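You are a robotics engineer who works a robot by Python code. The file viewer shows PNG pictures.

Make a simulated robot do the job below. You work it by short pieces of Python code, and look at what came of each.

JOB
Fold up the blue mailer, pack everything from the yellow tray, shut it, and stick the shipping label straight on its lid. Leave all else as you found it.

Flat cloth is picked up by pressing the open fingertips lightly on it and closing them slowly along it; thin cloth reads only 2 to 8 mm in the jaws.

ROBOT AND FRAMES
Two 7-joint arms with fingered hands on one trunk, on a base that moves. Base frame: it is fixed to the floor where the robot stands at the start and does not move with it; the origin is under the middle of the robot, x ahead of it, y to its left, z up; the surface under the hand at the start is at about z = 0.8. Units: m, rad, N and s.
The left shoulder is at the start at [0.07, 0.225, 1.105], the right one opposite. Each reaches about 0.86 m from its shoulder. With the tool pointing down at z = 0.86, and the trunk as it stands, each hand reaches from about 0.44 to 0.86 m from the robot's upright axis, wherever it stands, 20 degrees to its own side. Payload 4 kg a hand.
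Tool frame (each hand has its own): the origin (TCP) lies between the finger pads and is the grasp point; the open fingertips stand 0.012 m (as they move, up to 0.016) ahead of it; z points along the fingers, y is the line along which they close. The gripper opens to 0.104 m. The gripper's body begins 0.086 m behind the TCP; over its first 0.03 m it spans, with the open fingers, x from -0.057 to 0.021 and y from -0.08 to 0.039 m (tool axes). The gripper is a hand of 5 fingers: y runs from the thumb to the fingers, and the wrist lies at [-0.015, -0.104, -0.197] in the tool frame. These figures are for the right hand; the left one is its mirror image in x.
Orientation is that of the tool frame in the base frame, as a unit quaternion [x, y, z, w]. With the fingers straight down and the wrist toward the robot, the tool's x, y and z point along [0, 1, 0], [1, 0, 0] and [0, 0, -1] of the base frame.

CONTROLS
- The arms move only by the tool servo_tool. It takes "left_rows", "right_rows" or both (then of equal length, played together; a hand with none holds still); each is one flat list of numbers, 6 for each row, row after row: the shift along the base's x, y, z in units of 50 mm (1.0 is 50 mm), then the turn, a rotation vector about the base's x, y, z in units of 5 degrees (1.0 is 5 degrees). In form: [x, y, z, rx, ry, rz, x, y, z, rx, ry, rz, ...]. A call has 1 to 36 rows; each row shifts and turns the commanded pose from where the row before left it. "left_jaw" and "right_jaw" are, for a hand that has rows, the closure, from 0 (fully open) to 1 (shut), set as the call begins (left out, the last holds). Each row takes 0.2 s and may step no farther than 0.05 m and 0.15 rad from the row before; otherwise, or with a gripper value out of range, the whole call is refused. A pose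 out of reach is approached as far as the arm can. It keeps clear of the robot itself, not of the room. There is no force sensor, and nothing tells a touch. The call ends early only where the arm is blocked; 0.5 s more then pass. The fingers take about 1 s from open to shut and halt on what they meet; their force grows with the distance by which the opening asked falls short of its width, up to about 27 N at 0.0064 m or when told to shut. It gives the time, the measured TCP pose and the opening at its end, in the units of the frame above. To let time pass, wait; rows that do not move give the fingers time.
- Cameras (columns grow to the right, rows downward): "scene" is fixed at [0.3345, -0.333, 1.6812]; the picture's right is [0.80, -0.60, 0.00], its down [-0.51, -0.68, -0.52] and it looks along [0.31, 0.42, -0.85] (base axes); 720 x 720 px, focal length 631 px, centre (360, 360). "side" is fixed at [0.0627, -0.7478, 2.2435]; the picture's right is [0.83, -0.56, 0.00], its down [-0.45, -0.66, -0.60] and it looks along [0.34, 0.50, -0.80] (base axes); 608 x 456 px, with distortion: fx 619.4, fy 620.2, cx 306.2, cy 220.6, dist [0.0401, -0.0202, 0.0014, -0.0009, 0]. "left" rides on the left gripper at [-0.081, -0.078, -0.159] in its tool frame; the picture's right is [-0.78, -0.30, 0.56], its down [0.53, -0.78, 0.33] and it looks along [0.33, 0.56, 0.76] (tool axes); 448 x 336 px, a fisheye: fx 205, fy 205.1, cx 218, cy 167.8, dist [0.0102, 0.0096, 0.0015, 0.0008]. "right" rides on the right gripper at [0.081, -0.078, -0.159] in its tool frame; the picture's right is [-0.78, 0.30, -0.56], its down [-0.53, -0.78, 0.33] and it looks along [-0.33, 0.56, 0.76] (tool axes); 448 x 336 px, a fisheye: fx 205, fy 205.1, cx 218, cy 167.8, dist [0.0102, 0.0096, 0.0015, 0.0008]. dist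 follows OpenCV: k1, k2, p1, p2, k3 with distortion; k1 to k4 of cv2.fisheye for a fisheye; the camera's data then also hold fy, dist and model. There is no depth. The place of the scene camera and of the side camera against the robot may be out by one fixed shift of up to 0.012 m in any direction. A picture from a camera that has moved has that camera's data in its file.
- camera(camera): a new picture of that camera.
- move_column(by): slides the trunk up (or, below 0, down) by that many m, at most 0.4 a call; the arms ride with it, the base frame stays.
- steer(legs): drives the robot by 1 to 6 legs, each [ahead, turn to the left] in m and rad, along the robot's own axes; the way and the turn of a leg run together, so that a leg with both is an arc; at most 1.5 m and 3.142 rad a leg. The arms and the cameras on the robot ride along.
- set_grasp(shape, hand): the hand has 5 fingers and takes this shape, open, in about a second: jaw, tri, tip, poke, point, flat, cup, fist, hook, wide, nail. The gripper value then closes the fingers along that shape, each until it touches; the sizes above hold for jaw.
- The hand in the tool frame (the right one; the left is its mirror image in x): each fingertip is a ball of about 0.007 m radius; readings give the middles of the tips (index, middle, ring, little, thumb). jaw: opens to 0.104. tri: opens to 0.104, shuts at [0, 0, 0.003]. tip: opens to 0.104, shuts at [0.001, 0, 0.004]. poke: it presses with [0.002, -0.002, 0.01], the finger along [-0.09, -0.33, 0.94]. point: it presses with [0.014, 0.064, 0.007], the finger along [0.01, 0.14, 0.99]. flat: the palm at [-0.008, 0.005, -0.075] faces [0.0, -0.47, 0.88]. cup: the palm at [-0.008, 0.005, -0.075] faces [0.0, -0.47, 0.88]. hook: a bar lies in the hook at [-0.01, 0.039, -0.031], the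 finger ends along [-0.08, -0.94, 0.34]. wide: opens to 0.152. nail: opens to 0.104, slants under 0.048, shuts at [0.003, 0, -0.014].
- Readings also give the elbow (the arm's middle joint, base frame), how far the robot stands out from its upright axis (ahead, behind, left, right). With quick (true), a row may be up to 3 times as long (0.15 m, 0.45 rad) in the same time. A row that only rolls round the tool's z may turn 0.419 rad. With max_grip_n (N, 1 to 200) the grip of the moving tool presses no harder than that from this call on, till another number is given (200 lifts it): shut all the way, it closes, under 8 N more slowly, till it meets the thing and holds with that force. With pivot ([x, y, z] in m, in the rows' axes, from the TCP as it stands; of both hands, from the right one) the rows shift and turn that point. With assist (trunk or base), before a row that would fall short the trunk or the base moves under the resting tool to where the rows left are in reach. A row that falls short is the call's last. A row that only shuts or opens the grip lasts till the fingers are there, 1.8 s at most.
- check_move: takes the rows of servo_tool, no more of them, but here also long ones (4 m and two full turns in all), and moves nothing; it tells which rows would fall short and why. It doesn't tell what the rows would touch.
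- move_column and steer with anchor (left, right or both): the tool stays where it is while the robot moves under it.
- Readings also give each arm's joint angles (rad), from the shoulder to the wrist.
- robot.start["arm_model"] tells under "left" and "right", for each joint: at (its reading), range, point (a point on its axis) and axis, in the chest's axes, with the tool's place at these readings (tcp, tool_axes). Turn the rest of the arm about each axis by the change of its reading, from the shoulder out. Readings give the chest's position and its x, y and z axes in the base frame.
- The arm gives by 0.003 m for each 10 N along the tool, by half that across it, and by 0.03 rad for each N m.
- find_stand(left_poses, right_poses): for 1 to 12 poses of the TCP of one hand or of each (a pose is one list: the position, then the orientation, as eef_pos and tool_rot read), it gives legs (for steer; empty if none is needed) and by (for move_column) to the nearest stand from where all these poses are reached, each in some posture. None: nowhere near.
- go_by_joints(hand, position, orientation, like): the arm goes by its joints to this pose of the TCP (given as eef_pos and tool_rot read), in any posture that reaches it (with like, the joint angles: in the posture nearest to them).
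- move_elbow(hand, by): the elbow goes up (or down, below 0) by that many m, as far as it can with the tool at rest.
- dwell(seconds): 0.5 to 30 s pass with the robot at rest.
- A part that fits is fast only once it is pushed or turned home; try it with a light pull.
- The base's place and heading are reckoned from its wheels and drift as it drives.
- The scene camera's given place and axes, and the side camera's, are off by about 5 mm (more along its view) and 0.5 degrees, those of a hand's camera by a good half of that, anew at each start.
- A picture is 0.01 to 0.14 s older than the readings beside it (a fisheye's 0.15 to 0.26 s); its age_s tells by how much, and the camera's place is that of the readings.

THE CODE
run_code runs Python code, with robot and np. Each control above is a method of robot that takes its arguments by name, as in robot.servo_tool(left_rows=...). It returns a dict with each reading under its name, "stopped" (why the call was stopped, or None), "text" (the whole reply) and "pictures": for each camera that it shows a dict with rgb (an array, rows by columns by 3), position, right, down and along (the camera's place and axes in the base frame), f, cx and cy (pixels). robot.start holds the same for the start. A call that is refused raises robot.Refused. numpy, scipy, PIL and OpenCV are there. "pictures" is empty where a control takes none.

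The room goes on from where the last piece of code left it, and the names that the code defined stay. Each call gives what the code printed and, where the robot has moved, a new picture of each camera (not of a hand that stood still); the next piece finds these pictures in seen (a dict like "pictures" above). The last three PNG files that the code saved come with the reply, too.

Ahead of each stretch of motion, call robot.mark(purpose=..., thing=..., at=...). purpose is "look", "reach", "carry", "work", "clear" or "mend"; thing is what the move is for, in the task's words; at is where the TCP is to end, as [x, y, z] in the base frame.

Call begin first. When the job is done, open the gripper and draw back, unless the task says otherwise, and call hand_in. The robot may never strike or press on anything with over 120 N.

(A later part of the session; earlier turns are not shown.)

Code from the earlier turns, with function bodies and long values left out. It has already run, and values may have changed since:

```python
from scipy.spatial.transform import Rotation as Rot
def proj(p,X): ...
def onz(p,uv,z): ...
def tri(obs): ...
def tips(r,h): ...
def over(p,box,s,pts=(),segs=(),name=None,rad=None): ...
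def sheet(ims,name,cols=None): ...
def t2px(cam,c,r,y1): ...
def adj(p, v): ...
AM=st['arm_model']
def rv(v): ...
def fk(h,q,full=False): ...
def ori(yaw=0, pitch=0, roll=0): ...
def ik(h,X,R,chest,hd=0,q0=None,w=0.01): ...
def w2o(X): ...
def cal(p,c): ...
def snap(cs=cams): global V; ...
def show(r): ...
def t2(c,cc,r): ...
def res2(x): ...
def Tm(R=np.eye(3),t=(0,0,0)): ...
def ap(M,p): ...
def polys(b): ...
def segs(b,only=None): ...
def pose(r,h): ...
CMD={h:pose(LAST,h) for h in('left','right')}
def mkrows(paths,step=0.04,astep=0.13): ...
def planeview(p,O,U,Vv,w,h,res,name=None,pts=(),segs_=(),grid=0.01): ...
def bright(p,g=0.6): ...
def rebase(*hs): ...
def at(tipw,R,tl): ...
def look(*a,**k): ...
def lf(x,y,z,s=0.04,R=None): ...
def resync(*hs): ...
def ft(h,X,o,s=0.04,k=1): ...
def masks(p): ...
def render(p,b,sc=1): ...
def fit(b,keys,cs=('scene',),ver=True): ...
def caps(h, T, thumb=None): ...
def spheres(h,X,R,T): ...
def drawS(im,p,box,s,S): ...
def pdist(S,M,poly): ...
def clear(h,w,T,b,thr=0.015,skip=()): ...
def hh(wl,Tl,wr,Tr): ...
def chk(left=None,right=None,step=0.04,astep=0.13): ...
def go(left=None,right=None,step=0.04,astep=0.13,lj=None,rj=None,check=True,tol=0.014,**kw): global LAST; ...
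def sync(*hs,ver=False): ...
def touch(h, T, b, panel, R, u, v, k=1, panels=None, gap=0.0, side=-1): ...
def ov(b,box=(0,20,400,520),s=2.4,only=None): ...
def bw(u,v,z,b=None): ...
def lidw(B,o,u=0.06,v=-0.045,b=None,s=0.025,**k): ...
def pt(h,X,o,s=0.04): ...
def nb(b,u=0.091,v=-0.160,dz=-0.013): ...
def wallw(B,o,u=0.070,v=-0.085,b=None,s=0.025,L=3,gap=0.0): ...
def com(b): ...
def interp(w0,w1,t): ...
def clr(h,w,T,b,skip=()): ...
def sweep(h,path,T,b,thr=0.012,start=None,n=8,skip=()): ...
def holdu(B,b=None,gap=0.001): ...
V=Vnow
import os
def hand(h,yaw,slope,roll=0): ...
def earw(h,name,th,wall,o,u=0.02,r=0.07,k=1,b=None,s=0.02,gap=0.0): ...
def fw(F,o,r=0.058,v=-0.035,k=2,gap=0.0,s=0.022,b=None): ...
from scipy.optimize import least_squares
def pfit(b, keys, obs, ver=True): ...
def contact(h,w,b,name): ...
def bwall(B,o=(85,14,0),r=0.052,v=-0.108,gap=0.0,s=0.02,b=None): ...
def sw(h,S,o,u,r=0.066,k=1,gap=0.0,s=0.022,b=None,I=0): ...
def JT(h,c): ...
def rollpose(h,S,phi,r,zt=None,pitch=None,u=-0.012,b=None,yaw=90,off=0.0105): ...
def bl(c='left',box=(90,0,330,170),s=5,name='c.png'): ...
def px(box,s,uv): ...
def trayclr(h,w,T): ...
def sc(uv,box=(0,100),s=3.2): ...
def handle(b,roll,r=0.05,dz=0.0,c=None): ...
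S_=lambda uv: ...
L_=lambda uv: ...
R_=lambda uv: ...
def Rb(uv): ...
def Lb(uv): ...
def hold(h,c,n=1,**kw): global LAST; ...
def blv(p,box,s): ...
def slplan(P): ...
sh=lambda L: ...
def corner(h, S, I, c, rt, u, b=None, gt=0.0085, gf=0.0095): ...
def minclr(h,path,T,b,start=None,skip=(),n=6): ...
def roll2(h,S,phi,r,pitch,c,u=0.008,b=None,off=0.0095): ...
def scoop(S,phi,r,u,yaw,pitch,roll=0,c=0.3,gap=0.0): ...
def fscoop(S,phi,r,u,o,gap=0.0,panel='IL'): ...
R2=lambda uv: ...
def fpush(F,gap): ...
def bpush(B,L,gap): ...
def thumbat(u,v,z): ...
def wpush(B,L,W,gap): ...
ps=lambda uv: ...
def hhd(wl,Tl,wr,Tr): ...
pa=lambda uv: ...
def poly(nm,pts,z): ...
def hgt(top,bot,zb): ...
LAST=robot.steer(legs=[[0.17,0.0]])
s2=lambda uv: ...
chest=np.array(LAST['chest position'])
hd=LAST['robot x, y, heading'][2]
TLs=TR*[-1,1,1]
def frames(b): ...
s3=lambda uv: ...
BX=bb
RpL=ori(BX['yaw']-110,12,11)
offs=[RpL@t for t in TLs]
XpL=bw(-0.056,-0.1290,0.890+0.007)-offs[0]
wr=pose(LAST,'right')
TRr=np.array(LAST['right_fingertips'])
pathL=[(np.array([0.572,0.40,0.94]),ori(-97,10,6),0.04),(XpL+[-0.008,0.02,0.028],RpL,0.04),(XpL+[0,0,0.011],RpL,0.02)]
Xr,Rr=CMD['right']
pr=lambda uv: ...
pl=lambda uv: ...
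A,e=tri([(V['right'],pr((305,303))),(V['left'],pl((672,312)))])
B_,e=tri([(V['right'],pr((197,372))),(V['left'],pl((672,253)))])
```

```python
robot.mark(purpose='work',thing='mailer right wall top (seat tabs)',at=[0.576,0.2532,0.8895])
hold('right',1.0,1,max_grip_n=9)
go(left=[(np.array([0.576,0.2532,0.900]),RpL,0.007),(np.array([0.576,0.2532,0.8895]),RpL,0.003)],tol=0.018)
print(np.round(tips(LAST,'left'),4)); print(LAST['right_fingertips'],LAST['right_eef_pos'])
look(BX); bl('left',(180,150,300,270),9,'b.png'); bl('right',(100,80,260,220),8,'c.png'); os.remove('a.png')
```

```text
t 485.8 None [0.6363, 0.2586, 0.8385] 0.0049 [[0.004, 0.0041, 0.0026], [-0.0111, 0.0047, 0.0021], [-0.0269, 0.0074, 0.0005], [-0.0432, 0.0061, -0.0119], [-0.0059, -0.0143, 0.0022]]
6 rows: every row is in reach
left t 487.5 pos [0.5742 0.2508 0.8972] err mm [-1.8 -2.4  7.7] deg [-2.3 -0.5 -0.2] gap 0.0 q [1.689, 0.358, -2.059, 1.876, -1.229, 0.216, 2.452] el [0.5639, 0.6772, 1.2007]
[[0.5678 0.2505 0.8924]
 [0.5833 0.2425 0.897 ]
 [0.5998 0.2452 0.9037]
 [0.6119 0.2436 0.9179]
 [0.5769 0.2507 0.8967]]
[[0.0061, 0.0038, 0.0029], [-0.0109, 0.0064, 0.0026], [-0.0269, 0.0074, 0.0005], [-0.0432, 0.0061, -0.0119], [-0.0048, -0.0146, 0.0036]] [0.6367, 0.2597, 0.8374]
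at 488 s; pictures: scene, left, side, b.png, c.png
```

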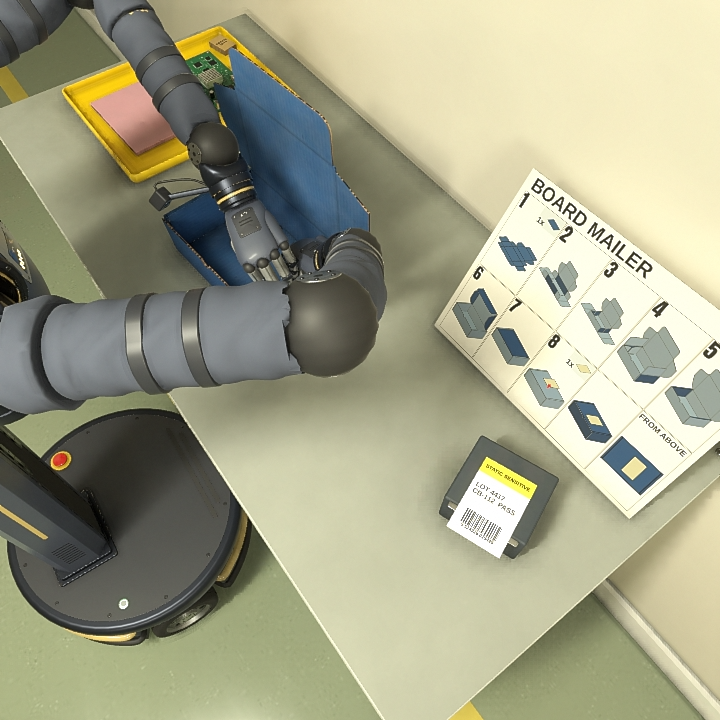

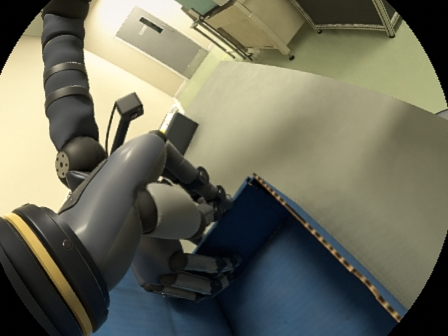

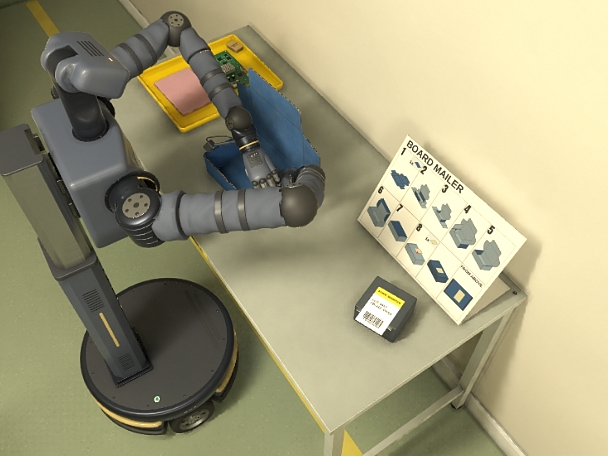

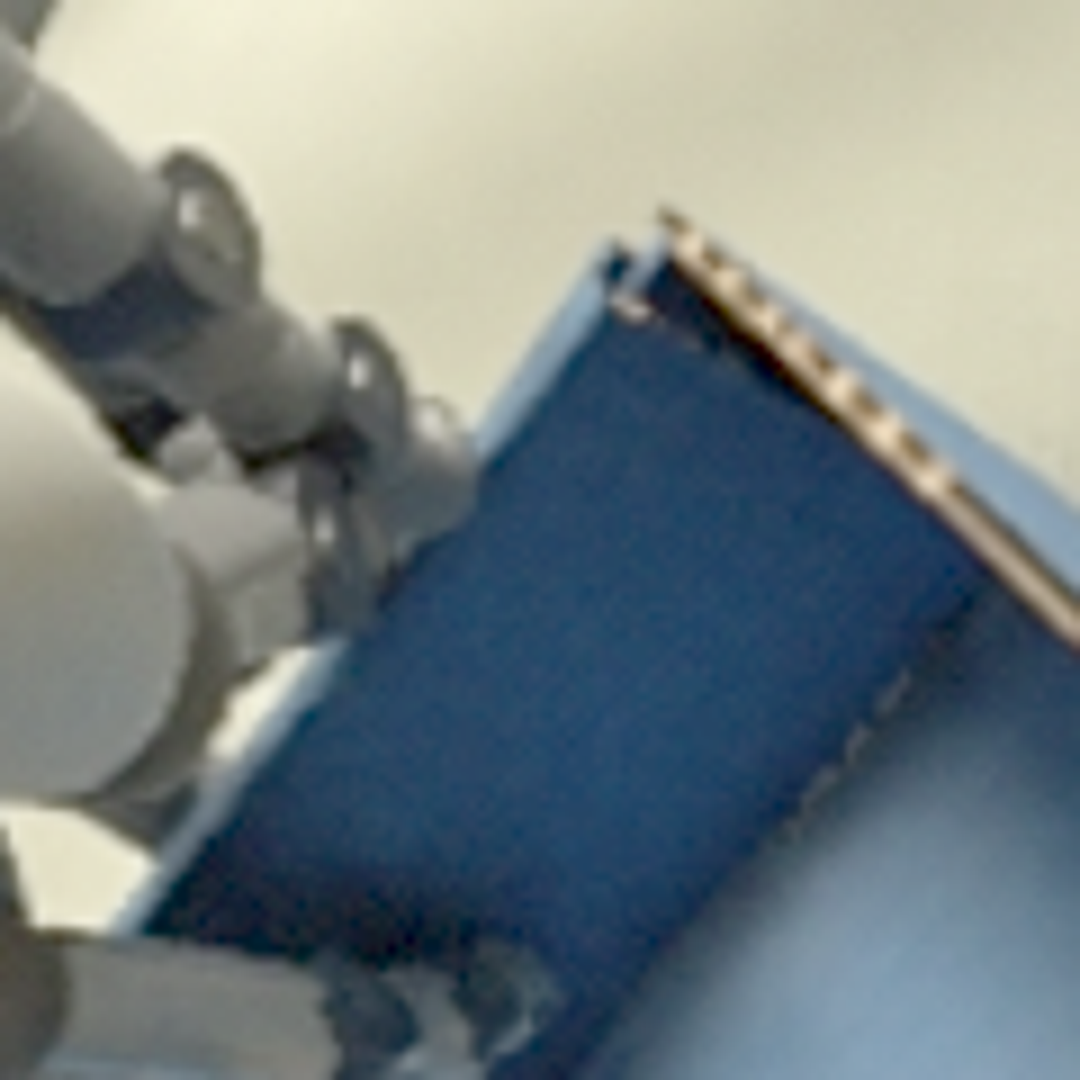

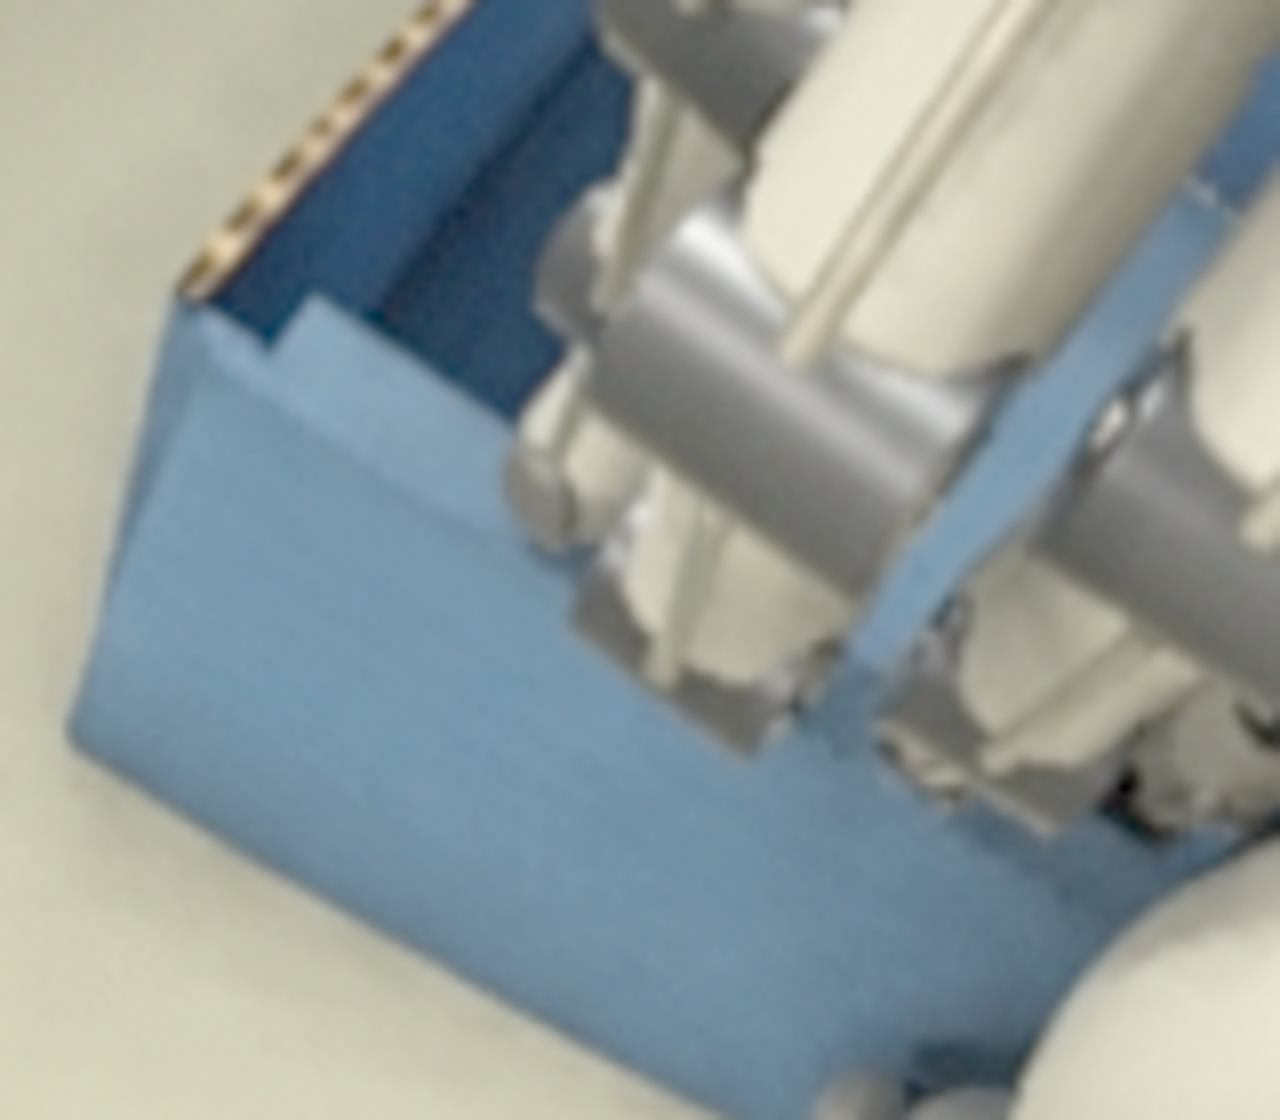

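```python
robot.mark(purpose='clear',thing='mailer right wall',at=[0.574,0.256,0.912])
hold('right',0.80,2,max_grip_n=200)
Xr,Rr=CMD['right']
go(left=[(np.array([0.574,0.256,0.912]),RpL,0.008)],right=[(Xr+[0,-0.002,0.002],Rr)],rj=0.6,tol=0.018)
print(LAST['right_fingertips'],LAST['right_eef_pos'])
look(BX); bl('left',(180,150,300,270),9,'b.png'); bl('right',(100,80,260,220),8,'c.png'); os.remove('a.png')
```

```text
t 490.0 None [0.6379, 0.2577, 0.84] 0.0202 [[0.006, 0.0171, 0.0041], [-0.0113, 0.017, 0.0043], [-0.0267, 0.0172, 0.0], [-0.0418, 0.02, -0.0119], [-0.0008, -0.0179, 0.0032]]
3 rows: every row is in reach
left t 491.8 pos [0.574  0.2556 0.9109] err mm [ 0.  -0.4 -1.1] deg [-1.5 -0.5 -0.4] gap 0.0 q [1.723, 0.38, -2.042, 1.908, -1.239, 0.253, 2.489] el [0.5607, 0.6815, 1.2079]
right t 491.8 pos [0.6362 0.2552 0.8401] err mm [-0.6 -1.1 -0.4] deg [-1.3  0.1 -0. ] gap 0.0406 q [1.78, 0.607, -2.332, 1.682, -0.478, 0.552, 1.667] el [0.4901, -0.045, 1.2186]
[[0.0057, 0.0282, 0.004], [-0.0113, 0.0281, 0.0042], [-0.0274, 0.0276, -0.0003], [-0.0417, 0.0303, -0.0126], [0.0001, -0.0291, 0.0037]] [0.6362, 0.2552, 0.8401]
at 495 s; pictures: scene, right, left, side, b.png, c.png
```

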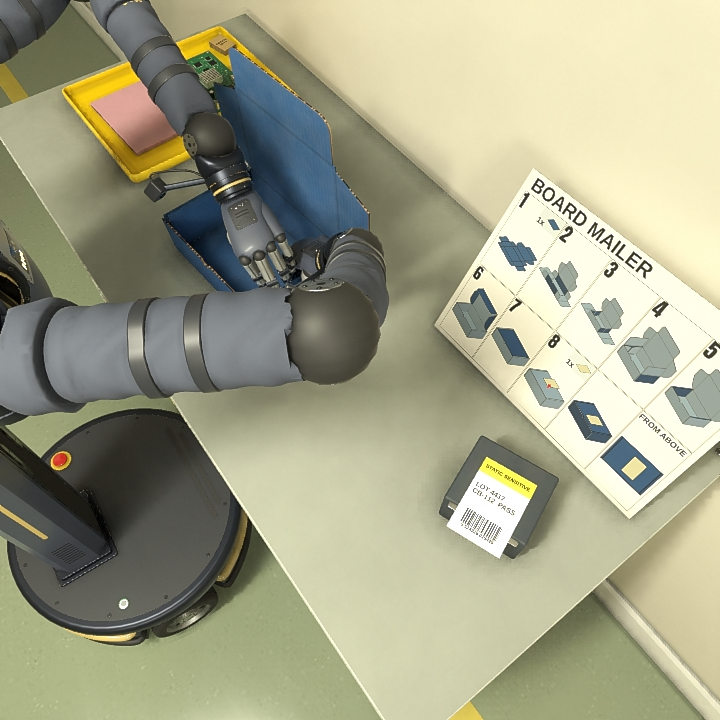

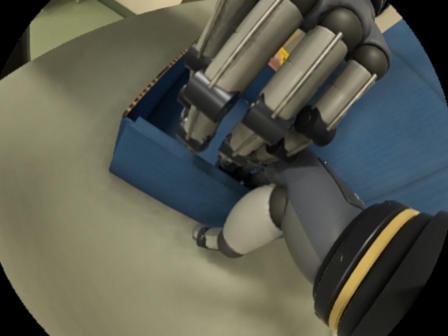

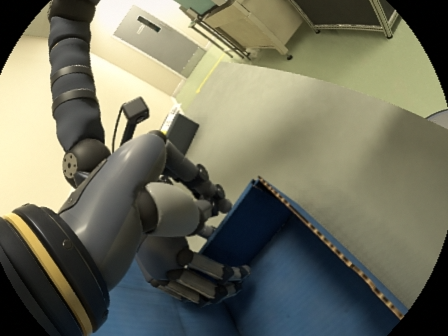

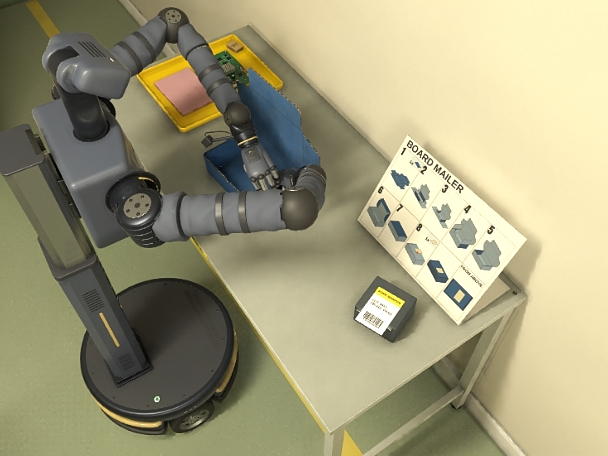

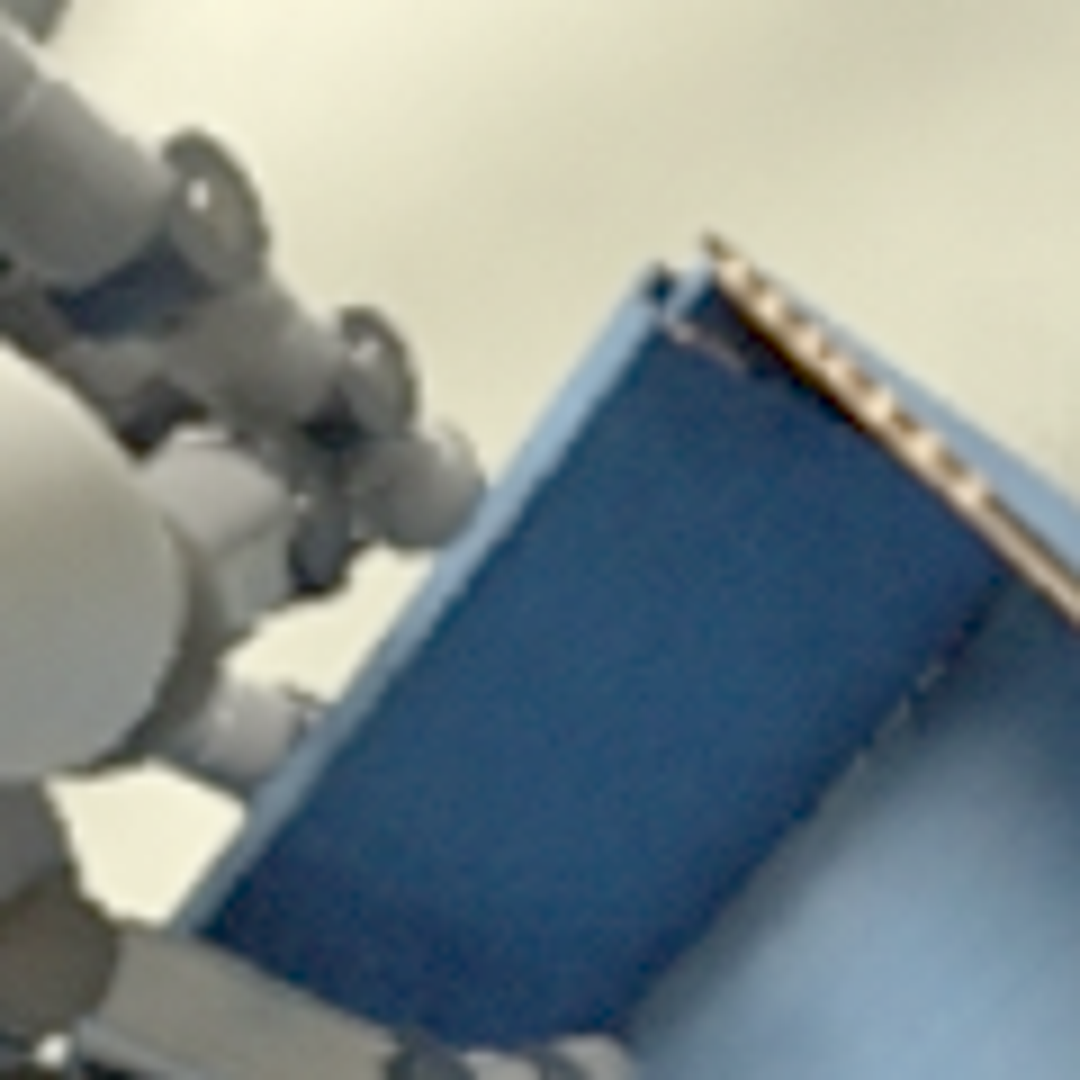

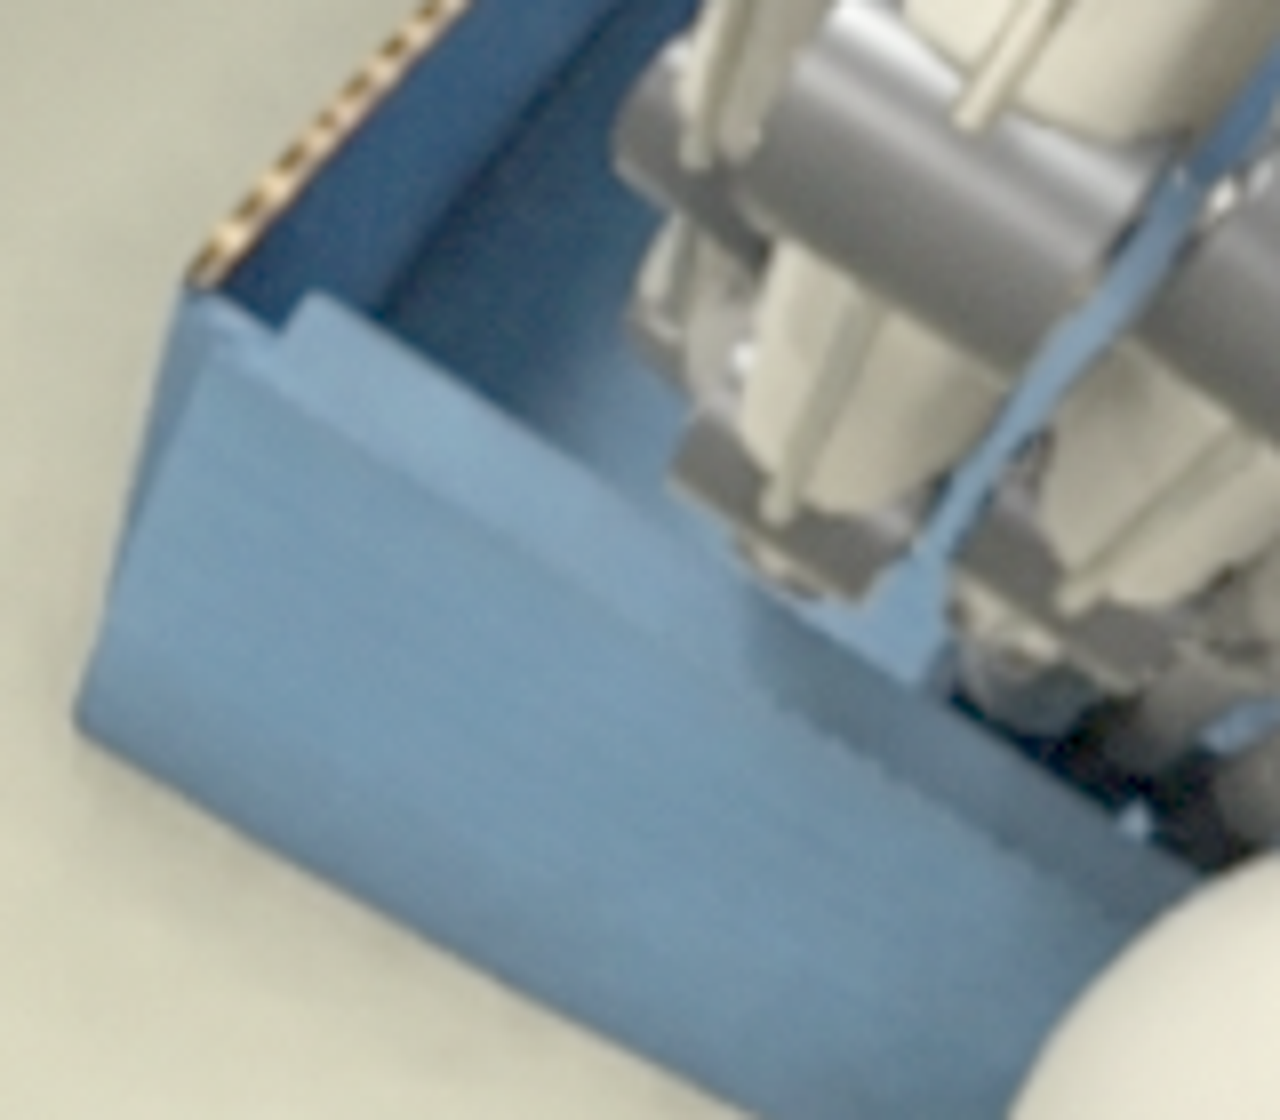

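```python
Xr,Rr=CMD['right']
pathR=[(Xr+[0,-0.002,0.035],Rr,0.02),(Xr+[-0.004,-0.004,0.075],ori(94,8),0.04),(np.array([0.60,0.16,0.96]),ori(90,40),0.04)]
pathL=[(np.array([0.562,0.33,0.945]),ori(-98,12,8),0.045),(np.array([0.545,0.55,0.96]),ori(-65,10,0),0.048),(np.array([0.565,0.72,0.955]),ori(-25,5,0),0.048),(np.array([0.615,0.86,0.915]),ori(3,0,0),0.045)]
sweep('right',pathR,JT('right',0.6),BX,thr=0.02); sweep('left',pathL,TLs,BX,thr=0.025)
chk(left=pathL,right=pathR)
q=LAST['left_joint angles']
for w in pathL+[(np.array([0.629,0.876,0.80]),ori(3,0)),(np.array([0.613,0.385,0.92]),ori(6,0)),(np.array([0.613,0.385,0.81]),ori(6,0))]:
    q,e1,e2,el=ik('left',w[0],w[1],chest,hd,q); print(np.round(q,2),round(e1*1e3,1),np.round(el,2))
print(np.round(AM['left']['range'],2))
```

```text
r 0 [0.637 0.254 0.875] EBR:th 17o@0.1 | SR:th 13o@0.1 | IR:f3 15o@0.8
r 1 [0.633 0.252 0.915] EBR:th 19o@0.1 | SR:th 16o@0.1 | IR:f1 16o@0.2
r 2 [0.6  0.16 0.96] 
l 0 [0.562 0.33  0.945] SR:f0 23i@0.1 | IR:f0 21o@0.1
l 1 [0.545 0.55  0.96 ] 
l 2 [0.565 0.72  0.955] 
l 3 [0.615 0.86  0.915] 
17 rows: every row is in reach
[ 1.86  0.59 -2.1   2.09 -1.22  0.29  2.57] 0.0 [0.53 0.75 1.25]
[ 1.95  1.48 -2.12  2.38 -1.44  0.63  2.82] 0.0 [0.31 0.92 1.18]
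[ 2.95  2.4  -2.51  2.32 -1.95  1.57  2.98] 2.0 [0.22 0.83 0.94]
[ 2.95  2.38 -2.45  1.96 -2.16  1.43  2.98] 13.7 [0.22 0.83 0.95]
[ 2.95  2.55 -2.55  1.78 -2.3   1.22  2.87] 15.5 [0.22 0.79 0.91]
[ 2.54  2.55 -2.55  2.49 -1.71  0.99  2.98] 233.1 [0.11 0.79 0.95]
[ 2.36  2.55 -2.55  2.49 -1.78  0.92  2.98] 272.2 [0.08 0.8  0.97]
[[-1.15  2.97]
 [-0.4   2.57]
 [-2.57  2.57]
 [ 0.03  2.51]
 [-2.86  2.86]
 [-2.01  2.01]
 [-3.    3.  ]]
at 497 s; pictures: scene, side
```

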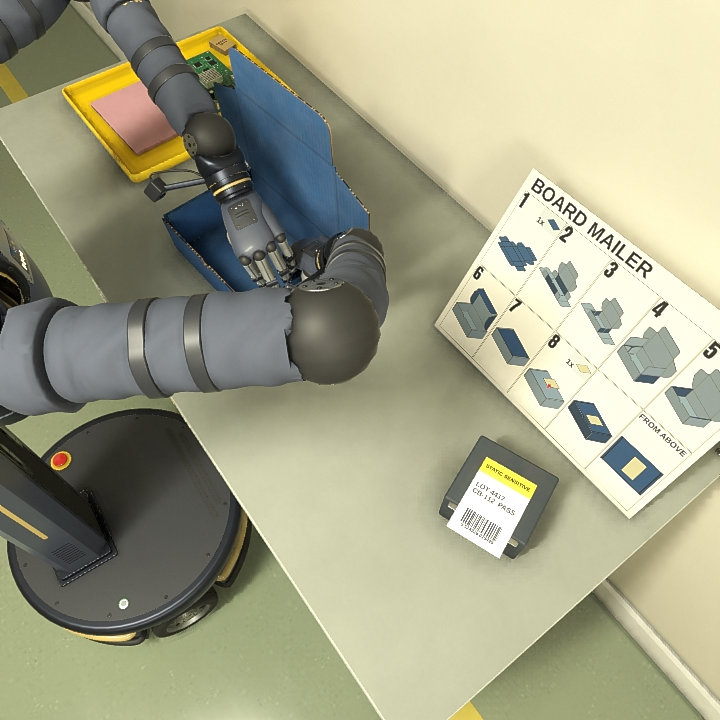

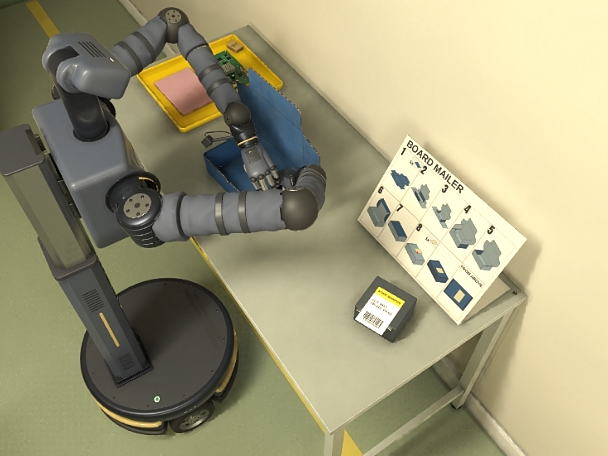

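```python
def fkw(h,q):
    C=rv([0,0,hd]); x,r=fk(h,np.array(q)); return C@x+chest, C@r
def jpath(h,q0,q1,T,b,n=12):
    for t in np.linspace(0,1,n+1):
        q=np.array(q0)*(1-t)+np.array(q1)*t; w=fkw(h,q); c=clr(h,w,T,b); k=min(c,key=lambda k:c[k][0]); tt=trayclr(h,w,T)
        print(round(t,2),np.round(w[0],3),'z',np.round(w[1][:,2],2),'y',np.round(w[1][:,1],2),k,c[k][1],round(c[k][0]*1e3),'tray',round(tt[0]*1e3))
qa,_,_,_=ik('left',[0.562,0.33,0.96],ori(-98,12,8),chest,hd,LAST['left_joint angles'])
for q0 in ([0.8,0.7,-0.4,1.7,1.0,-1.2,0.6],[1.5,0.9,-1.8,2.0,0,-1.2,1.5],[1.2,0.9,-1.2,2.0,0.4,-1.2,1.2]):
    out=[]
    for X,R in (([0.615,0.86,0.93],ori(3,0)),([0.629,0.876,0.80],ori(3,0)),([0.613,0.385,0.92],ori(6,0)),([0.613,0.385,0.81],ori(6,0))):
        q0,e1,e2,el=ik('left',X,R,chest,hd,q0); out.append(q0); print(np.round(q0,2),round(e1*1e3,1),np.round(el,2))
    jpath('left',qa,out[0],TLs,BX,8)
```

```text
[-0.09  0.82  0.61  1.97  0.92 -1.54  0.01] 0.0 [0.25 0.84 0.96]
[-0.15  0.67  0.49  1.75  0.8  -1.23 -0.18] 0.0 [0.23 0.81 0.92]
[ 1.    0.36 -1.22  2.15  0.47 -1.99  1.49] 0.0 [0.52 0.68 1.01]
[ 0.85  0.41 -1.39  2.02  0.26 -1.74  1.54] 0.0 [0.48 0.7  0.97]
0.0 [0.562 0.33  0.96 ] z [ 0.11 -0.22 -0.97] y [-0.16 -0.96  0.21] F f0 72 tray 332
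0.12 [0.57  0.248 1.064] z [ 0.14 -0.66 -0.74] y [-0.16 -0.75  0.64] T wrist 78 tray 360
0.25 [0.631 0.247 1.168] z [ 0.33 -0.84 -0.43] y [-0.03 -0.46  0.89] T f2 62 tray 368
0.38 [0.723 0.322 1.223] z [ 0.61 -0.75 -0.26] y [ 0.15 -0.21  0.97] T wrist 40 tray 358
0.5 [0.802 0.446 1.206] z [ 0.81 -0.49 -0.32] y [ 0.36 -0.02  0.93] T wrist 25 tray 331
0.62 [0.833 0.584 1.133] z [ 0.79 -0.23 -0.56] y [0.59 0.11 0.8 ] T cam 47 tray 297
0.75 [0.801 0.705 1.041] z [ 0.58 -0.07 -0.81] y [0.81 0.18 0.56] T cam 92 tray 198
0.88 [0.721 0.798 0.966] z [ 0.28 -0.01 -0.96] y [0.95 0.17 0.27] WL cam 133 tray 124
1.0 [0.615 0.86  0.93 ] z [-0.  0. -1.] y [ 1.    0.05 -0.  ] table f0 120 tray 88
[ 1.59  1.79 -1.74  1.97  1.27 -0.82  0.39] 0.0 [0.21 0.92 1.17]
[ 1.39  1.6  -1.97  1.75  1.04 -0.41  0.61] 0.0 [0.27 0.92 1.17]
[ 1.55  0.41 -1.75  2.15  0.84 -1.65  1.93] 0.0 [0.56 0.69 1.17]
[ 1.36  0.37 -1.93  2.02  0.59 -1.53  2.  ] 0.0 [0.55 0.68 1.1 ]
0.0 [0.562 0.33  0.96 ] z [ 0.11 -0.22 -0.97] y [-0.16 -0.96  0.21] F f0 72 tray 332
0.12 [0.604 0.337 1.001] z [ 0.14 -0.42 -0.89] y [-0.   -0.9   0.43] T palm 49 tray 317
0.25 [0.663 0.372 1.036] z [ 0.28 -0.53 -0.8 ] y [ 0.19 -0.79  0.58] T f3 -10 tray 297
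0.38 [0.723 0.44  1.055] z [ 0.45 -0.5  -0.74] y [ 0.39 -0.64  0.66] T th -16 tray 279
0.5 [0.766 0.534 1.053] z [ 0.56 -0.35 -0.75] y [ 0.58 -0.48  0.66] T palm 41 tray 258
0.62 [0.777 0.64  1.03 ] z [ 0.56 -0.17 -0.81] y [ 0.75 -0.31  0.58] WL th 73 tray 196
0.75 [0.75  0.739 0.994] z [ 0.43 -0.02 -0.9 ] y [ 0.89 -0.15  0.43] WL cam 120 tray 153
0.88 [0.692 0.815 0.957] z [ 0.22  0.04 -0.97] y [ 0.97 -0.01  0.22] table f0 147 tray 115
1.0 [0.615 0.86  0.93 ] z [ 0.  0. -1.] y [1.   0.05 0.  ] table f0 119 tray 87
[ 1.17  1.79 -1.4   1.97  1.3  -0.73  0.43] 0.0 [0.21 0.92 1.2 ]
[ 1.    1.6  -1.59  1.75  1.04 -0.4   0.63] 0.0 [0.27 0.92 1.17]
[ 1.33  0.42 -1.54  2.15  0.72 -1.8   1.77] 0.0 [0.55 0.7  1.1 ]
[ 1.16  0.42 -1.72  2.02  0.47 -1.63  1.83] 0.0 [0.53 0.7  1.05]
0.0 [0.562 0.33  0.96 ] z [ 0.11 -0.22 -0.97] y [-0.16 -0.96  0.21] F f0 72 tray 332
0.12 [0.595 0.33  0.999] z [ 0.11 -0.45 -0.89] y [ 0.   -0.89  0.45] T palm 55 tray 314
0.25 [0.65 0.36 1.03] z [ 0.22 -0.57 -0.79] y [ 0.21 -0.77  0.61] T f3 -2 tray 288
0.38 [0.709 0.424 1.041] z [ 0.37 -0.56 -0.74] y [ 0.42 -0.61  0.68] T palm -14 tray 263
0.5 [0.752 0.515 1.031] z [ 0.49 -0.45 -0.75] y [ 0.61 -0.44  0.66] WL th 17 tray 238
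0.62 [0.764 0.62  1.003] z [ 0.5  -0.27 -0.82] y [ 0.77 -0.28  0.57] WL th 48 tray 173
0.75 [0.74  0.721 0.969] z [ 0.4  -0.11 -0.91] y [ 0.9  -0.13  0.41] WL cam 118 tray 127
0.88 [0.686 0.803 0.941] z [ 0.21 -0.02 -0.98] y [ 0.98 -0.02  0.21] table f1 132 tray 100
1.0 [0.615 0.86  0.93 ] z [-0.  0. -1.] y [1.   0.05 0.  ] table f0 119 tray 87
at 497 s; pictures: none, as the robot has not moved
```

```python
def jeval(h,q0,q1,T,b,n=8):
    m=9; L=0; w0=None; zs=[]; xs=[]
    for t in np.linspace(0,1,n+1):
        q=np.array(q0)*(1-t)+np.array(q1)*t; w=fkw(h,q); c=clr(h,w,T,b); m=min(m,min(v[0] for v in c.values()),trayclr(h,w,T)[0])
        if w0 is not None: L+=np.linalg.norm(w[0]-w0[0])
        w0=w; zs.append(w[0][2]); xs.append(w[0][0])
    return round(m*1e3),round(L,3),round(max(zs),3),round(max(xs),3)
res=[]
for nA,(XA,RA) in enumerate((([0.55,0.30,0.95],ori(-100,12,10)),([0.51,0.33,0.95],ori(-100,5,12)))):
  qa,_,_,_=ik('left',XA,RA,chest,hd,LAST['left_joint angles']); print(np.round(qa,2))
  for XB,RB in (([0.55,0.45,0.96],ori(-20,0)),([0.55,0.55,0.96],ori(-10,0)),([0.56,0.65,0.96],ori(0,0)),([0.53,0.45,0.96],ori(-40,0))):
    for q0 in ([1.5,0.9,-1.8,2.0,0.5,-1.2,1.5],[1.2,0.6,-1.7,2.0,0.2,-1.5,1.7]):
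        qb,e1,e2,el=ik('left',XB,RB,chest,hd,q0)
        print(nA,XB,np.round(qb,2),round(e1*1e3),np.round(el,2),jeval('left',qa,qb,TLs,BX))
```

```text
[ 1.96  0.45 -2.19  2.1  -1.25  0.17  2.68]
0 [0.55, 0.45, 0.96] [ 1.63  0.8  -1.71  2.49  0.9  -1.39  1.48] 5 [0.5  0.8  1.19] (24, np.float64(0.413), np.float64(1.072), np.float64(0.617))
0 [0.55, 0.45, 0.96] [ 1.41  0.8  -1.48  2.49  0.87 -1.52  1.37] 5 [0.5  0.8  1.14] (19, np.float64(0.458), np.float64(1.088), np.float64(0.623))
0 [0.55, 0.55, 0.96] [ 1.74  1.16 -1.8   2.49  1.02 -1.27  1.3 ] 18 [0.41 0.88 1.2 ] (-10, np.float64(0.479), np.float64(1.072), np.float64(0.661))
0 [0.55, 0.55, 0.96] [ 1.48  1.17 -1.51  2.49  1.   -1.37  1.24] 18 [0.4  0.88 1.16] (-8, np.float64(0.519), np.float64(1.087), np.float64(0.665))
0 [0.56, 0.65, 0.96] [ 1.72  1.54 -1.79  2.49  1.   -1.2   1.1 ] 9 [0.29 0.92 1.18] (-14, np.float64(0.575), np.float64(1.08), np.float64(0.694))
0 [0.56, 0.65, 0.96] [ 1.5   1.54 -1.57  2.49  1.   -1.21  1.1 ] 9 [0.29 0.92 1.17] (-12, np.float64(0.587), np.float64(1.083), np.float64(0.692))
0 [0.53, 0.45, 0.96] [ 1.67  0.92 -1.74  2.49  1.01 -1.11  1.06] 8 [0.47 0.83 1.19] (34, np.float64(0.369), np.float64(1.058), np.float64(0.606))
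0 [0.53, 0.45, 0.96] [ 1.44  0.93 -1.5   2.49  1.01 -1.23  0.98] 8 [0.47 0.84 1.15] (28, np.float64(0.416), np.float64(1.074), np.float64(0.613))
[ 2.33  0.2  -2.5   2.29 -0.89 -0.16  2.53]
1 [0.55, 0.45, 0.96] [ 1.63  0.8  -1.71  2.49  0.9  -1.39  1.48] 5 [0.5  0.8  1.19] (48, np.float64(0.361), np.float64(1.039), np.float64(0.593))
1 [0.55, 0.45, 0.96] [ 1.41  0.8  -1.48  2.49  0.87 -1.52  1.37] 5 [0.5  0.8  1.14] (48, np.float64(0.411), np.float64(1.054), np.float64(0.594))
1 [0.55, 0.55, 0.96] [ 1.74  1.16 -1.8   2.49  1.02 -1.27  1.3 ] 18 [0.41 0.88 1.2 ] (1, np.float64(0.44), np.float64(1.048), np.float64(0.632))
1 [0.55, 0.55, 0.96] [ 1.48  1.17 -1.51  2.49  1.   -1.37  1.24] 18 [0.4  0.88 1.16] (2, np.float64(0.486), np.float64(1.061), np.float64(0.632))
1 [0.56, 0.65, 0.96] [ 1.72  1.54 -1.79  2.49  1.   -1.2   1.1 ] 9 [0.29 0.92 1.18] (-9, np.float64(0.552), np.float64(1.063), np.float64(0.665))
1 [0.56, 0.65, 0.96] [ 1.5   1.54 -1.57  2.49  1.   -1.21  1.1 ] 9 [0.29 0.92 1.17] (-10, np.float64(0.57), np.float64(1.066), np.float64(0.659))
1 [0.53, 0.45, 0.96] [ 1.67  0.92 -1.74  2.49  1.01 -1.11  1.06] 8 [0.47 0.83 1.19] (57, np.float64(0.319), np.float64(1.028), np.float64(0.58))
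1 [0.53, 0.45, 0.96] [ 1.44  0.93 -1.5   2.49  1.01 -1.23  0.98] 8 [0.47 0.84 1.15] (57, np.float64(0.37), np.float64(1.042), np.float64(0.582))
at 497 s; pictures: none, as the robot has not moved
```

```python
def sim(h,path,q=None,start=None,n=4,ch=None):
    q=np.array(q if q is not None else LAST[h+'_joint angles']); w0=start or CMD[h]
    for w in path:
        em=0
        for t in np.linspace(0,1,n+1)[1:]:
            ww=interp(w0,w,t); q,e1,e2,el=ik(h,ww[0],ww[1],chest if ch is None else ch,hd,q); em=max(em,e1)
        print(np.round(w[0],3),np.round(q,2),round(em*1e3,1),'el',np.round(el,2)); w0=w
    return q
pathL=[(np.array([0.55,0.29,0.94]),ori(-102,9,12),0.045),(np.array([0.515,0.32,0.94]),ori(-98,0,14),0.045),(np.array([0.53,0.36,0.935]),ori(-65,-5,8),0.045),(np.array([0.56,0.48,0.925]),ori(-35,-8,0),0.048),(np.array([0.575,0.68,0.92]),ori(-10,-6,0),0.048),(np.array([0.615,0.86,0.91]),ori(3,0,0),0.045)]
sim('left',pathL); sweep('left',pathL,TLs,BX,thr=0.03); chk(left=pathL)
```

```text
[0.55 0.29 0.94] [ 2.04  0.33 -2.28  2.08 -1.31  0.08  2.77] 0.0 el [0.54 0.67 1.31]
[0.515 0.32  0.94 ] [ 2.42 -0.02 -2.55  2.28 -0.75 -0.26  2.56] 0.0 el [0.47 0.57 1.41]
[0.53  0.36  0.935] [ 2.47 -0.04 -2.55  2.34  0.27 -0.33  2.15] 0.0 el [0.46 0.56 1.42]
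[0.56  0.48  0.925] [ 2.28  0.61 -2.55  2.39  0.94 -0.62  1.44] 0.0 el [0.47 0.76 1.34]
[0.575 0.68  0.92 ] [ 2.32  1.59 -2.5   2.36  1.06 -1.04  0.78] 0.0 el [0.27 0.92 1.17]
[0.615 0.86  0.91 ] [ 2.32  1.88 -2.36  1.96  1.16 -0.97  0.31] 0.0 el [0.2  0.91 1.1 ]
l 0 [0.55 0.29 0.94] EFR:f0 24i@0.1 | SR:f0 20i@0.1 | IR:f0 18o@0.1
l 1 [0.515 0.32  0.94 ] 
l 2 [0.53  0.36  0.935] 
l 3 [0.56  0.48  0.925] 
l 4 [0.575 0.68  0.92 ] SL:f0 27o@0.2 | IL:f0 27o@0.1
l 5 [0.615 0.86  0.91 ] 
24 rows: every row is in reach
at 500 s; pictures: scene, side
```

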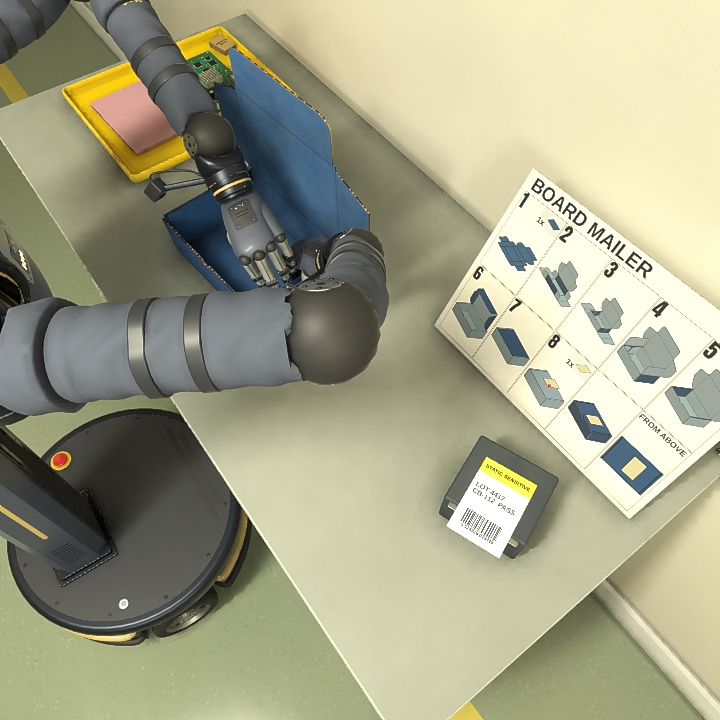

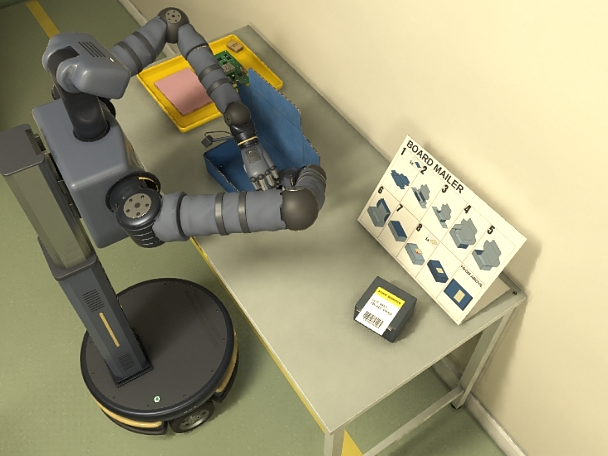

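```python
def ik2(h,X,R,q0,ez,ch=None,w=0.01):
    ch=chest if ch is None else ch
    C=rv([0,0,hd]); Xc=C.T@(np.array(X)-ch); Rc=C.T@R
    rg=np.array(AM[h]['range']); q0=np.clip(np.array(q0),rg[:,0]+.03,rg[:,1]-.03)
    def f(q):
        x,r,pts,_=fk(h,q,True); return np.r_[(x-Xc)*10,Rot.from_matrix(r@Rc.T).as_rotvec()*2,w*(q-q0),0.5*(pts[3][2]+ch[2]-ez)]
    s=least_squares(f,q0,bounds=(rg[:,0]+.02,rg[:,1]-.02)); x,r,pts,_=fk(h,s.x,True)
    return s.x,np.linalg.norm(x-Xc),np.linalg.norm(Rot.from_matrix(r@Rc.T).as_rotvec()),C@pts[3]+ch
def sim2(h,path,ez,q=None,start=None,n=4,ch=None,all_=False):
    q=np.array(q if q is not None else LAST[h+'_joint angles']); w0=start or CMD[h]
    for w in path:
        em=0
        for t in np.linspace(0,1,n+1)[1:]:
            ww=interp(w0,w,t); q,e1,e2,el=ik2(h,ww[0],ww[1],q,ez,ch); em=max(em,e1)
            if all_ and t<1: print('     ',np.round(q,2))
        print(np.round(w[0],3),np.round(q,2),round(em*1e3,1),'el',np.round(el,2)); w0=w
    return q
for p in (12,16):
    print(p)
    pathL=[(np.array([0.565,0.275,0.925]),ori(-98,p,10),0.045),(np.array([0.56,0.30,0.93]),ori(-75,p,6),0.045),(np.array([0.565,0.38,0.93]),ori(-45,2,0),0.045),(np.array([0.57,0.50,0.925]),ori(-30,-6,0),0.048),(np.array([0.575,0.68,0.92]),ori(-10,-6,0),0.048),(np.array([0.615,0.86,0.91]),ori(3,0,0),0.045)]
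    sim2('left',pathL,1.21,all_=True)
```

```text
12
      [ 1.71  0.39 -2.02  1.92 -1.36  0.3   2.64]
      [ 1.71  0.41 -2.01  1.95 -1.46  0.3   2.75]
      [ 1.71  0.43 -2.    1.98 -1.56  0.32  2.86]
[0.565 0.275 0.925] [ 1.71  0.45 -1.99  2.   -1.64  0.33  2.96] 0.0 el [0.55 0.71 1.21]
      [ 1.21  0.54 -1.44  2.05 -1.9   0.79  2.98]
      [ 0.87  0.47 -1.07  2.1  -2.09  1.1   2.98]
      [ 0.66  0.36 -0.86  2.15 -2.24  1.31  2.98]
[0.56 0.3  0.93] [ 0.52  0.25 -0.74  2.2  -2.38  1.45  2.98] 1.0 el [0.42 0.65 0.9 ]
      [ 0.41  0.14 -0.61  2.25 -2.52  1.63  2.98]
      [ 0.34  0.05 -0.52  2.29 -2.65  1.76  2.98]
      [ 0.29 -0.03 -0.46  2.32 -2.78  1.87  2.98]
[0.565 0.38  0.93 ] [ 0.28 -0.08 -0.38  2.33 -2.84  1.95  2.98] 2.9 el [0.35 0.56 0.86]
      [ 0.26 -0.05 -0.31  2.37 -2.84  1.99  2.98]
      [ 0.23 -0.01 -0.25  2.4  -2.84  1.99  2.98]
      [ 0.2   0.02 -0.18  2.42 -2.84  1.99  2.98]
[0.57  0.5   0.925] [ 0.18  0.06 -0.11  2.44 -2.83  1.99  2.98] 13.1 el [0.32 0.61 0.85]
      [ 0.16  0.12  0.03  2.46 -2.77  1.99  2.98]
      [ 0.14  0.18  0.17  2.45 -2.7   1.99  2.98]
      [ 0.13  0.24  0.3   2.42 -2.64  1.99  2.98]
[0.575 0.68  0.92 ] [ 0.12  0.29  0.41  2.37 -2.59  1.99  2.98] 12.7 el [0.3  0.69 0.87]
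      [ 0.15  0.36  0.49  2.28 -2.55  1.99  2.98]
      [ 0.11  0.45  0.56  2.19 -2.49  1.88  2.98]
      [ 0.07  0.54  0.61  2.08 -2.43  1.77  2.98]
[0.615 0.86  0.91 ] [ 0.03  0.63  0.64  1.96 -2.37  1.65  2.98] 0.5 el [0.28 0.8  0.92]
16
      [ 1.71  0.39 -2.03  1.92 -1.32  0.27  2.58]
      [ 1.71  0.42 -2.03  1.95 -1.38  0.26  2.66]
      [ 1.71  0.45 -2.03  1.98 -1.45  0.24  2.74]
[0.565 0.275 0.925] [ 1.72  0.47 -2.03  2.   -1.53  0.23  2.82] 0.0 el [0.55 0.71 1.21]
      [ 1.91  0.38 -2.26  2.06  0.11 -0.08  1.38]
      [ 1.74  0.51 -2.05  2.12  0.8  -0.29  0.63]
      [ 1.72  0.53 -2.03  2.17  0.64 -0.4   0.84]
[0.56 0.3  0.93] [ 1.72  0.54 -2.03  2.22  0.53 -0.49  1.02] 0.1 el [0.54 0.74 1.21]
      [ 1.72  0.58 -2.01  2.26  0.59 -0.62  1.08]
      [ 1.72  0.61 -1.99  2.3   0.66 -0.74  1.13]
      [ 1.72  0.63 -1.96  2.33  0.73 -0.86  1.18]
[0.565 0.38  0.93 ] [ 1.72  0.65 -1.93  2.34  0.8  -0.96  1.24] 0.0 el [0.52 0.77 1.21]
      [ 1.74  0.74 -1.94  2.37  0.84 -0.99  1.22]
      [ 1.75  0.82 -1.95  2.39  0.89 -1.    1.19]
      [ 1.77  0.91 -1.97  2.4   0.93 -1.02  1.16]
[0.57  0.5   0.925] [ 1.79  0.99 -1.99  2.41  0.98 -1.03  1.12] 0.0 el [0.45 0.85 1.21]
      [ 1.86  1.14 -2.08  2.43  0.98 -1.01  1.08]
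      [ 1.99  1.28 -2.23  2.42  0.99 -0.98  1.01]
      [ 2.29  1.4  -2.53  2.4   1.02 -0.95  0.94]
[0.575 0.68  0.92 ] [ 2.04  1.58 -2.23  2.36  1.06 -1.03  0.78] 0.1 el [0.27 0.92 1.17]
      [ 1.06  1.67 -1.29  2.28  1.09 -0.91  0.72]
      [ 0.84  1.74 -1.12  2.19  1.13 -0.77  0.67]
      [ 0.89  1.77 -1.2   2.08  1.19 -0.7   0.58]
[0.615 0.86  0.91 ] [ 0.93  1.78 -1.25  1.96  1.26 -0.63  0.49] 0.0 el [0.22 0.92 1.21]
at 500 s; pictures: none, as the robot has not moved
```

```python
def bend(q): return np.round([q[5]*np.cos(q[4]),q[5]*np.sin(q[4])],2)
for p in (24,27,30):
    print(p)
    path=[(np.array([0.565,0.275,0.925]),ori(-106,p,6)),(np.array([0.565,0.30,0.927]),ori(-80,p,2))]
    q=np.array(LAST['left_joint angles']); w0=CMD['left']
    for w in path:
        for t in np.linspace(0,1,7)[1:]:
            ww=interp(w0,w,t); q,e1,e2,el=ik2('left',ww[0],ww[1],q,1.21,w=0.002); print('  ',np.round(q[4:],2),bend(q),round(el[2],3))
        w0=w
```

```text
24
   [-1.08  0.27  2.34] [ 0.13 -0.24] 1.21
   [-0.88  0.26  2.13] [ 0.17 -0.2 ] 1.21
   [-0.66  0.27  1.92] [ 0.21 -0.16] 1.21
   [-0.46  0.28  1.72] [ 0.25 -0.12] 1.21
   [-0.28  0.3   1.54] [ 0.29 -0.08] 1.21
   [-0.13  0.33  1.39] [ 0.33 -0.04] 1.21
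   [-0.14  0.25  1.44] [ 0.25 -0.03] 1.21
   [-0.17  0.16  1.51] [ 0.16 -0.03] 1.21
   [-0.28  0.08  1.65] [ 0.07 -0.02] 1.21
   [ 0.22 -0.02  1.19] [-0.02 -0.  ] 1.213
   [ 0.12 -0.11  1.33] [-0.11 -0.01] 1.21
   [ 0.05 -0.2   1.44] [-0.2  -0.01] 1.21
27
   [-1.04  0.27  2.3 ] [ 0.13 -0.23] 1.21
   [-0.78  0.25  2.04] [ 0.18 -0.18] 1.21
   [-0.51  0.26  1.77] [ 0.22 -0.13] 1.21
   [-0.26  0.28  1.52] [ 0.27 -0.07] 1.21
   [-0.06  0.32  1.31] [ 0.32 -0.02] 1.21
   [0.11 0.36 1.15] [0.36 0.04] 1.21
   [0.17 0.28 1.12] [0.27 0.05] 1.21
   [0.28 0.19 1.04] [0.18 0.05] 1.21
   [0.57 0.11 0.78] [0.09 0.06] 1.21
   [ 1.55  0.07 -0.16] [0.   0.07] 1.21
   [ 2.45  0.12 -1.02] [-0.09  0.08] 1.211
   [ 2.74  0.2  -1.28] [-0.19  0.08] 1.21
30
   [-1.    0.26  2.26] [ 0.14 -0.22] 1.21
   [-0.68  0.24  1.93] [ 0.19 -0.15] 1.21
   [-0.35  0.25  1.6 ] [ 0.24 -0.09] 1.21
   [-0.07  0.29  1.32] [ 0.29 -0.02] 1.21
   [0.15 0.34 1.11] [0.34 0.05] 1.21
   [0.3  0.41 0.95] [0.39 0.12] 1.21
   [0.41 0.33 0.87] [0.3  0.13] 1.21
   [0.58 0.25 0.73] [0.21 0.14] 1.21
   [0.9  0.19 0.44] [0.12 0.15] 1.21
   [ 1.44  0.16 -0.07] [0.02 0.15] 1.21
   [ 2.    0.18 -0.6 ] [-0.08  0.16] 1.21
   [ 2.36  0.24 -0.93] [-0.17  0.17] 1.21
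at 500 s; pictures: none, as the robot has not moved
```

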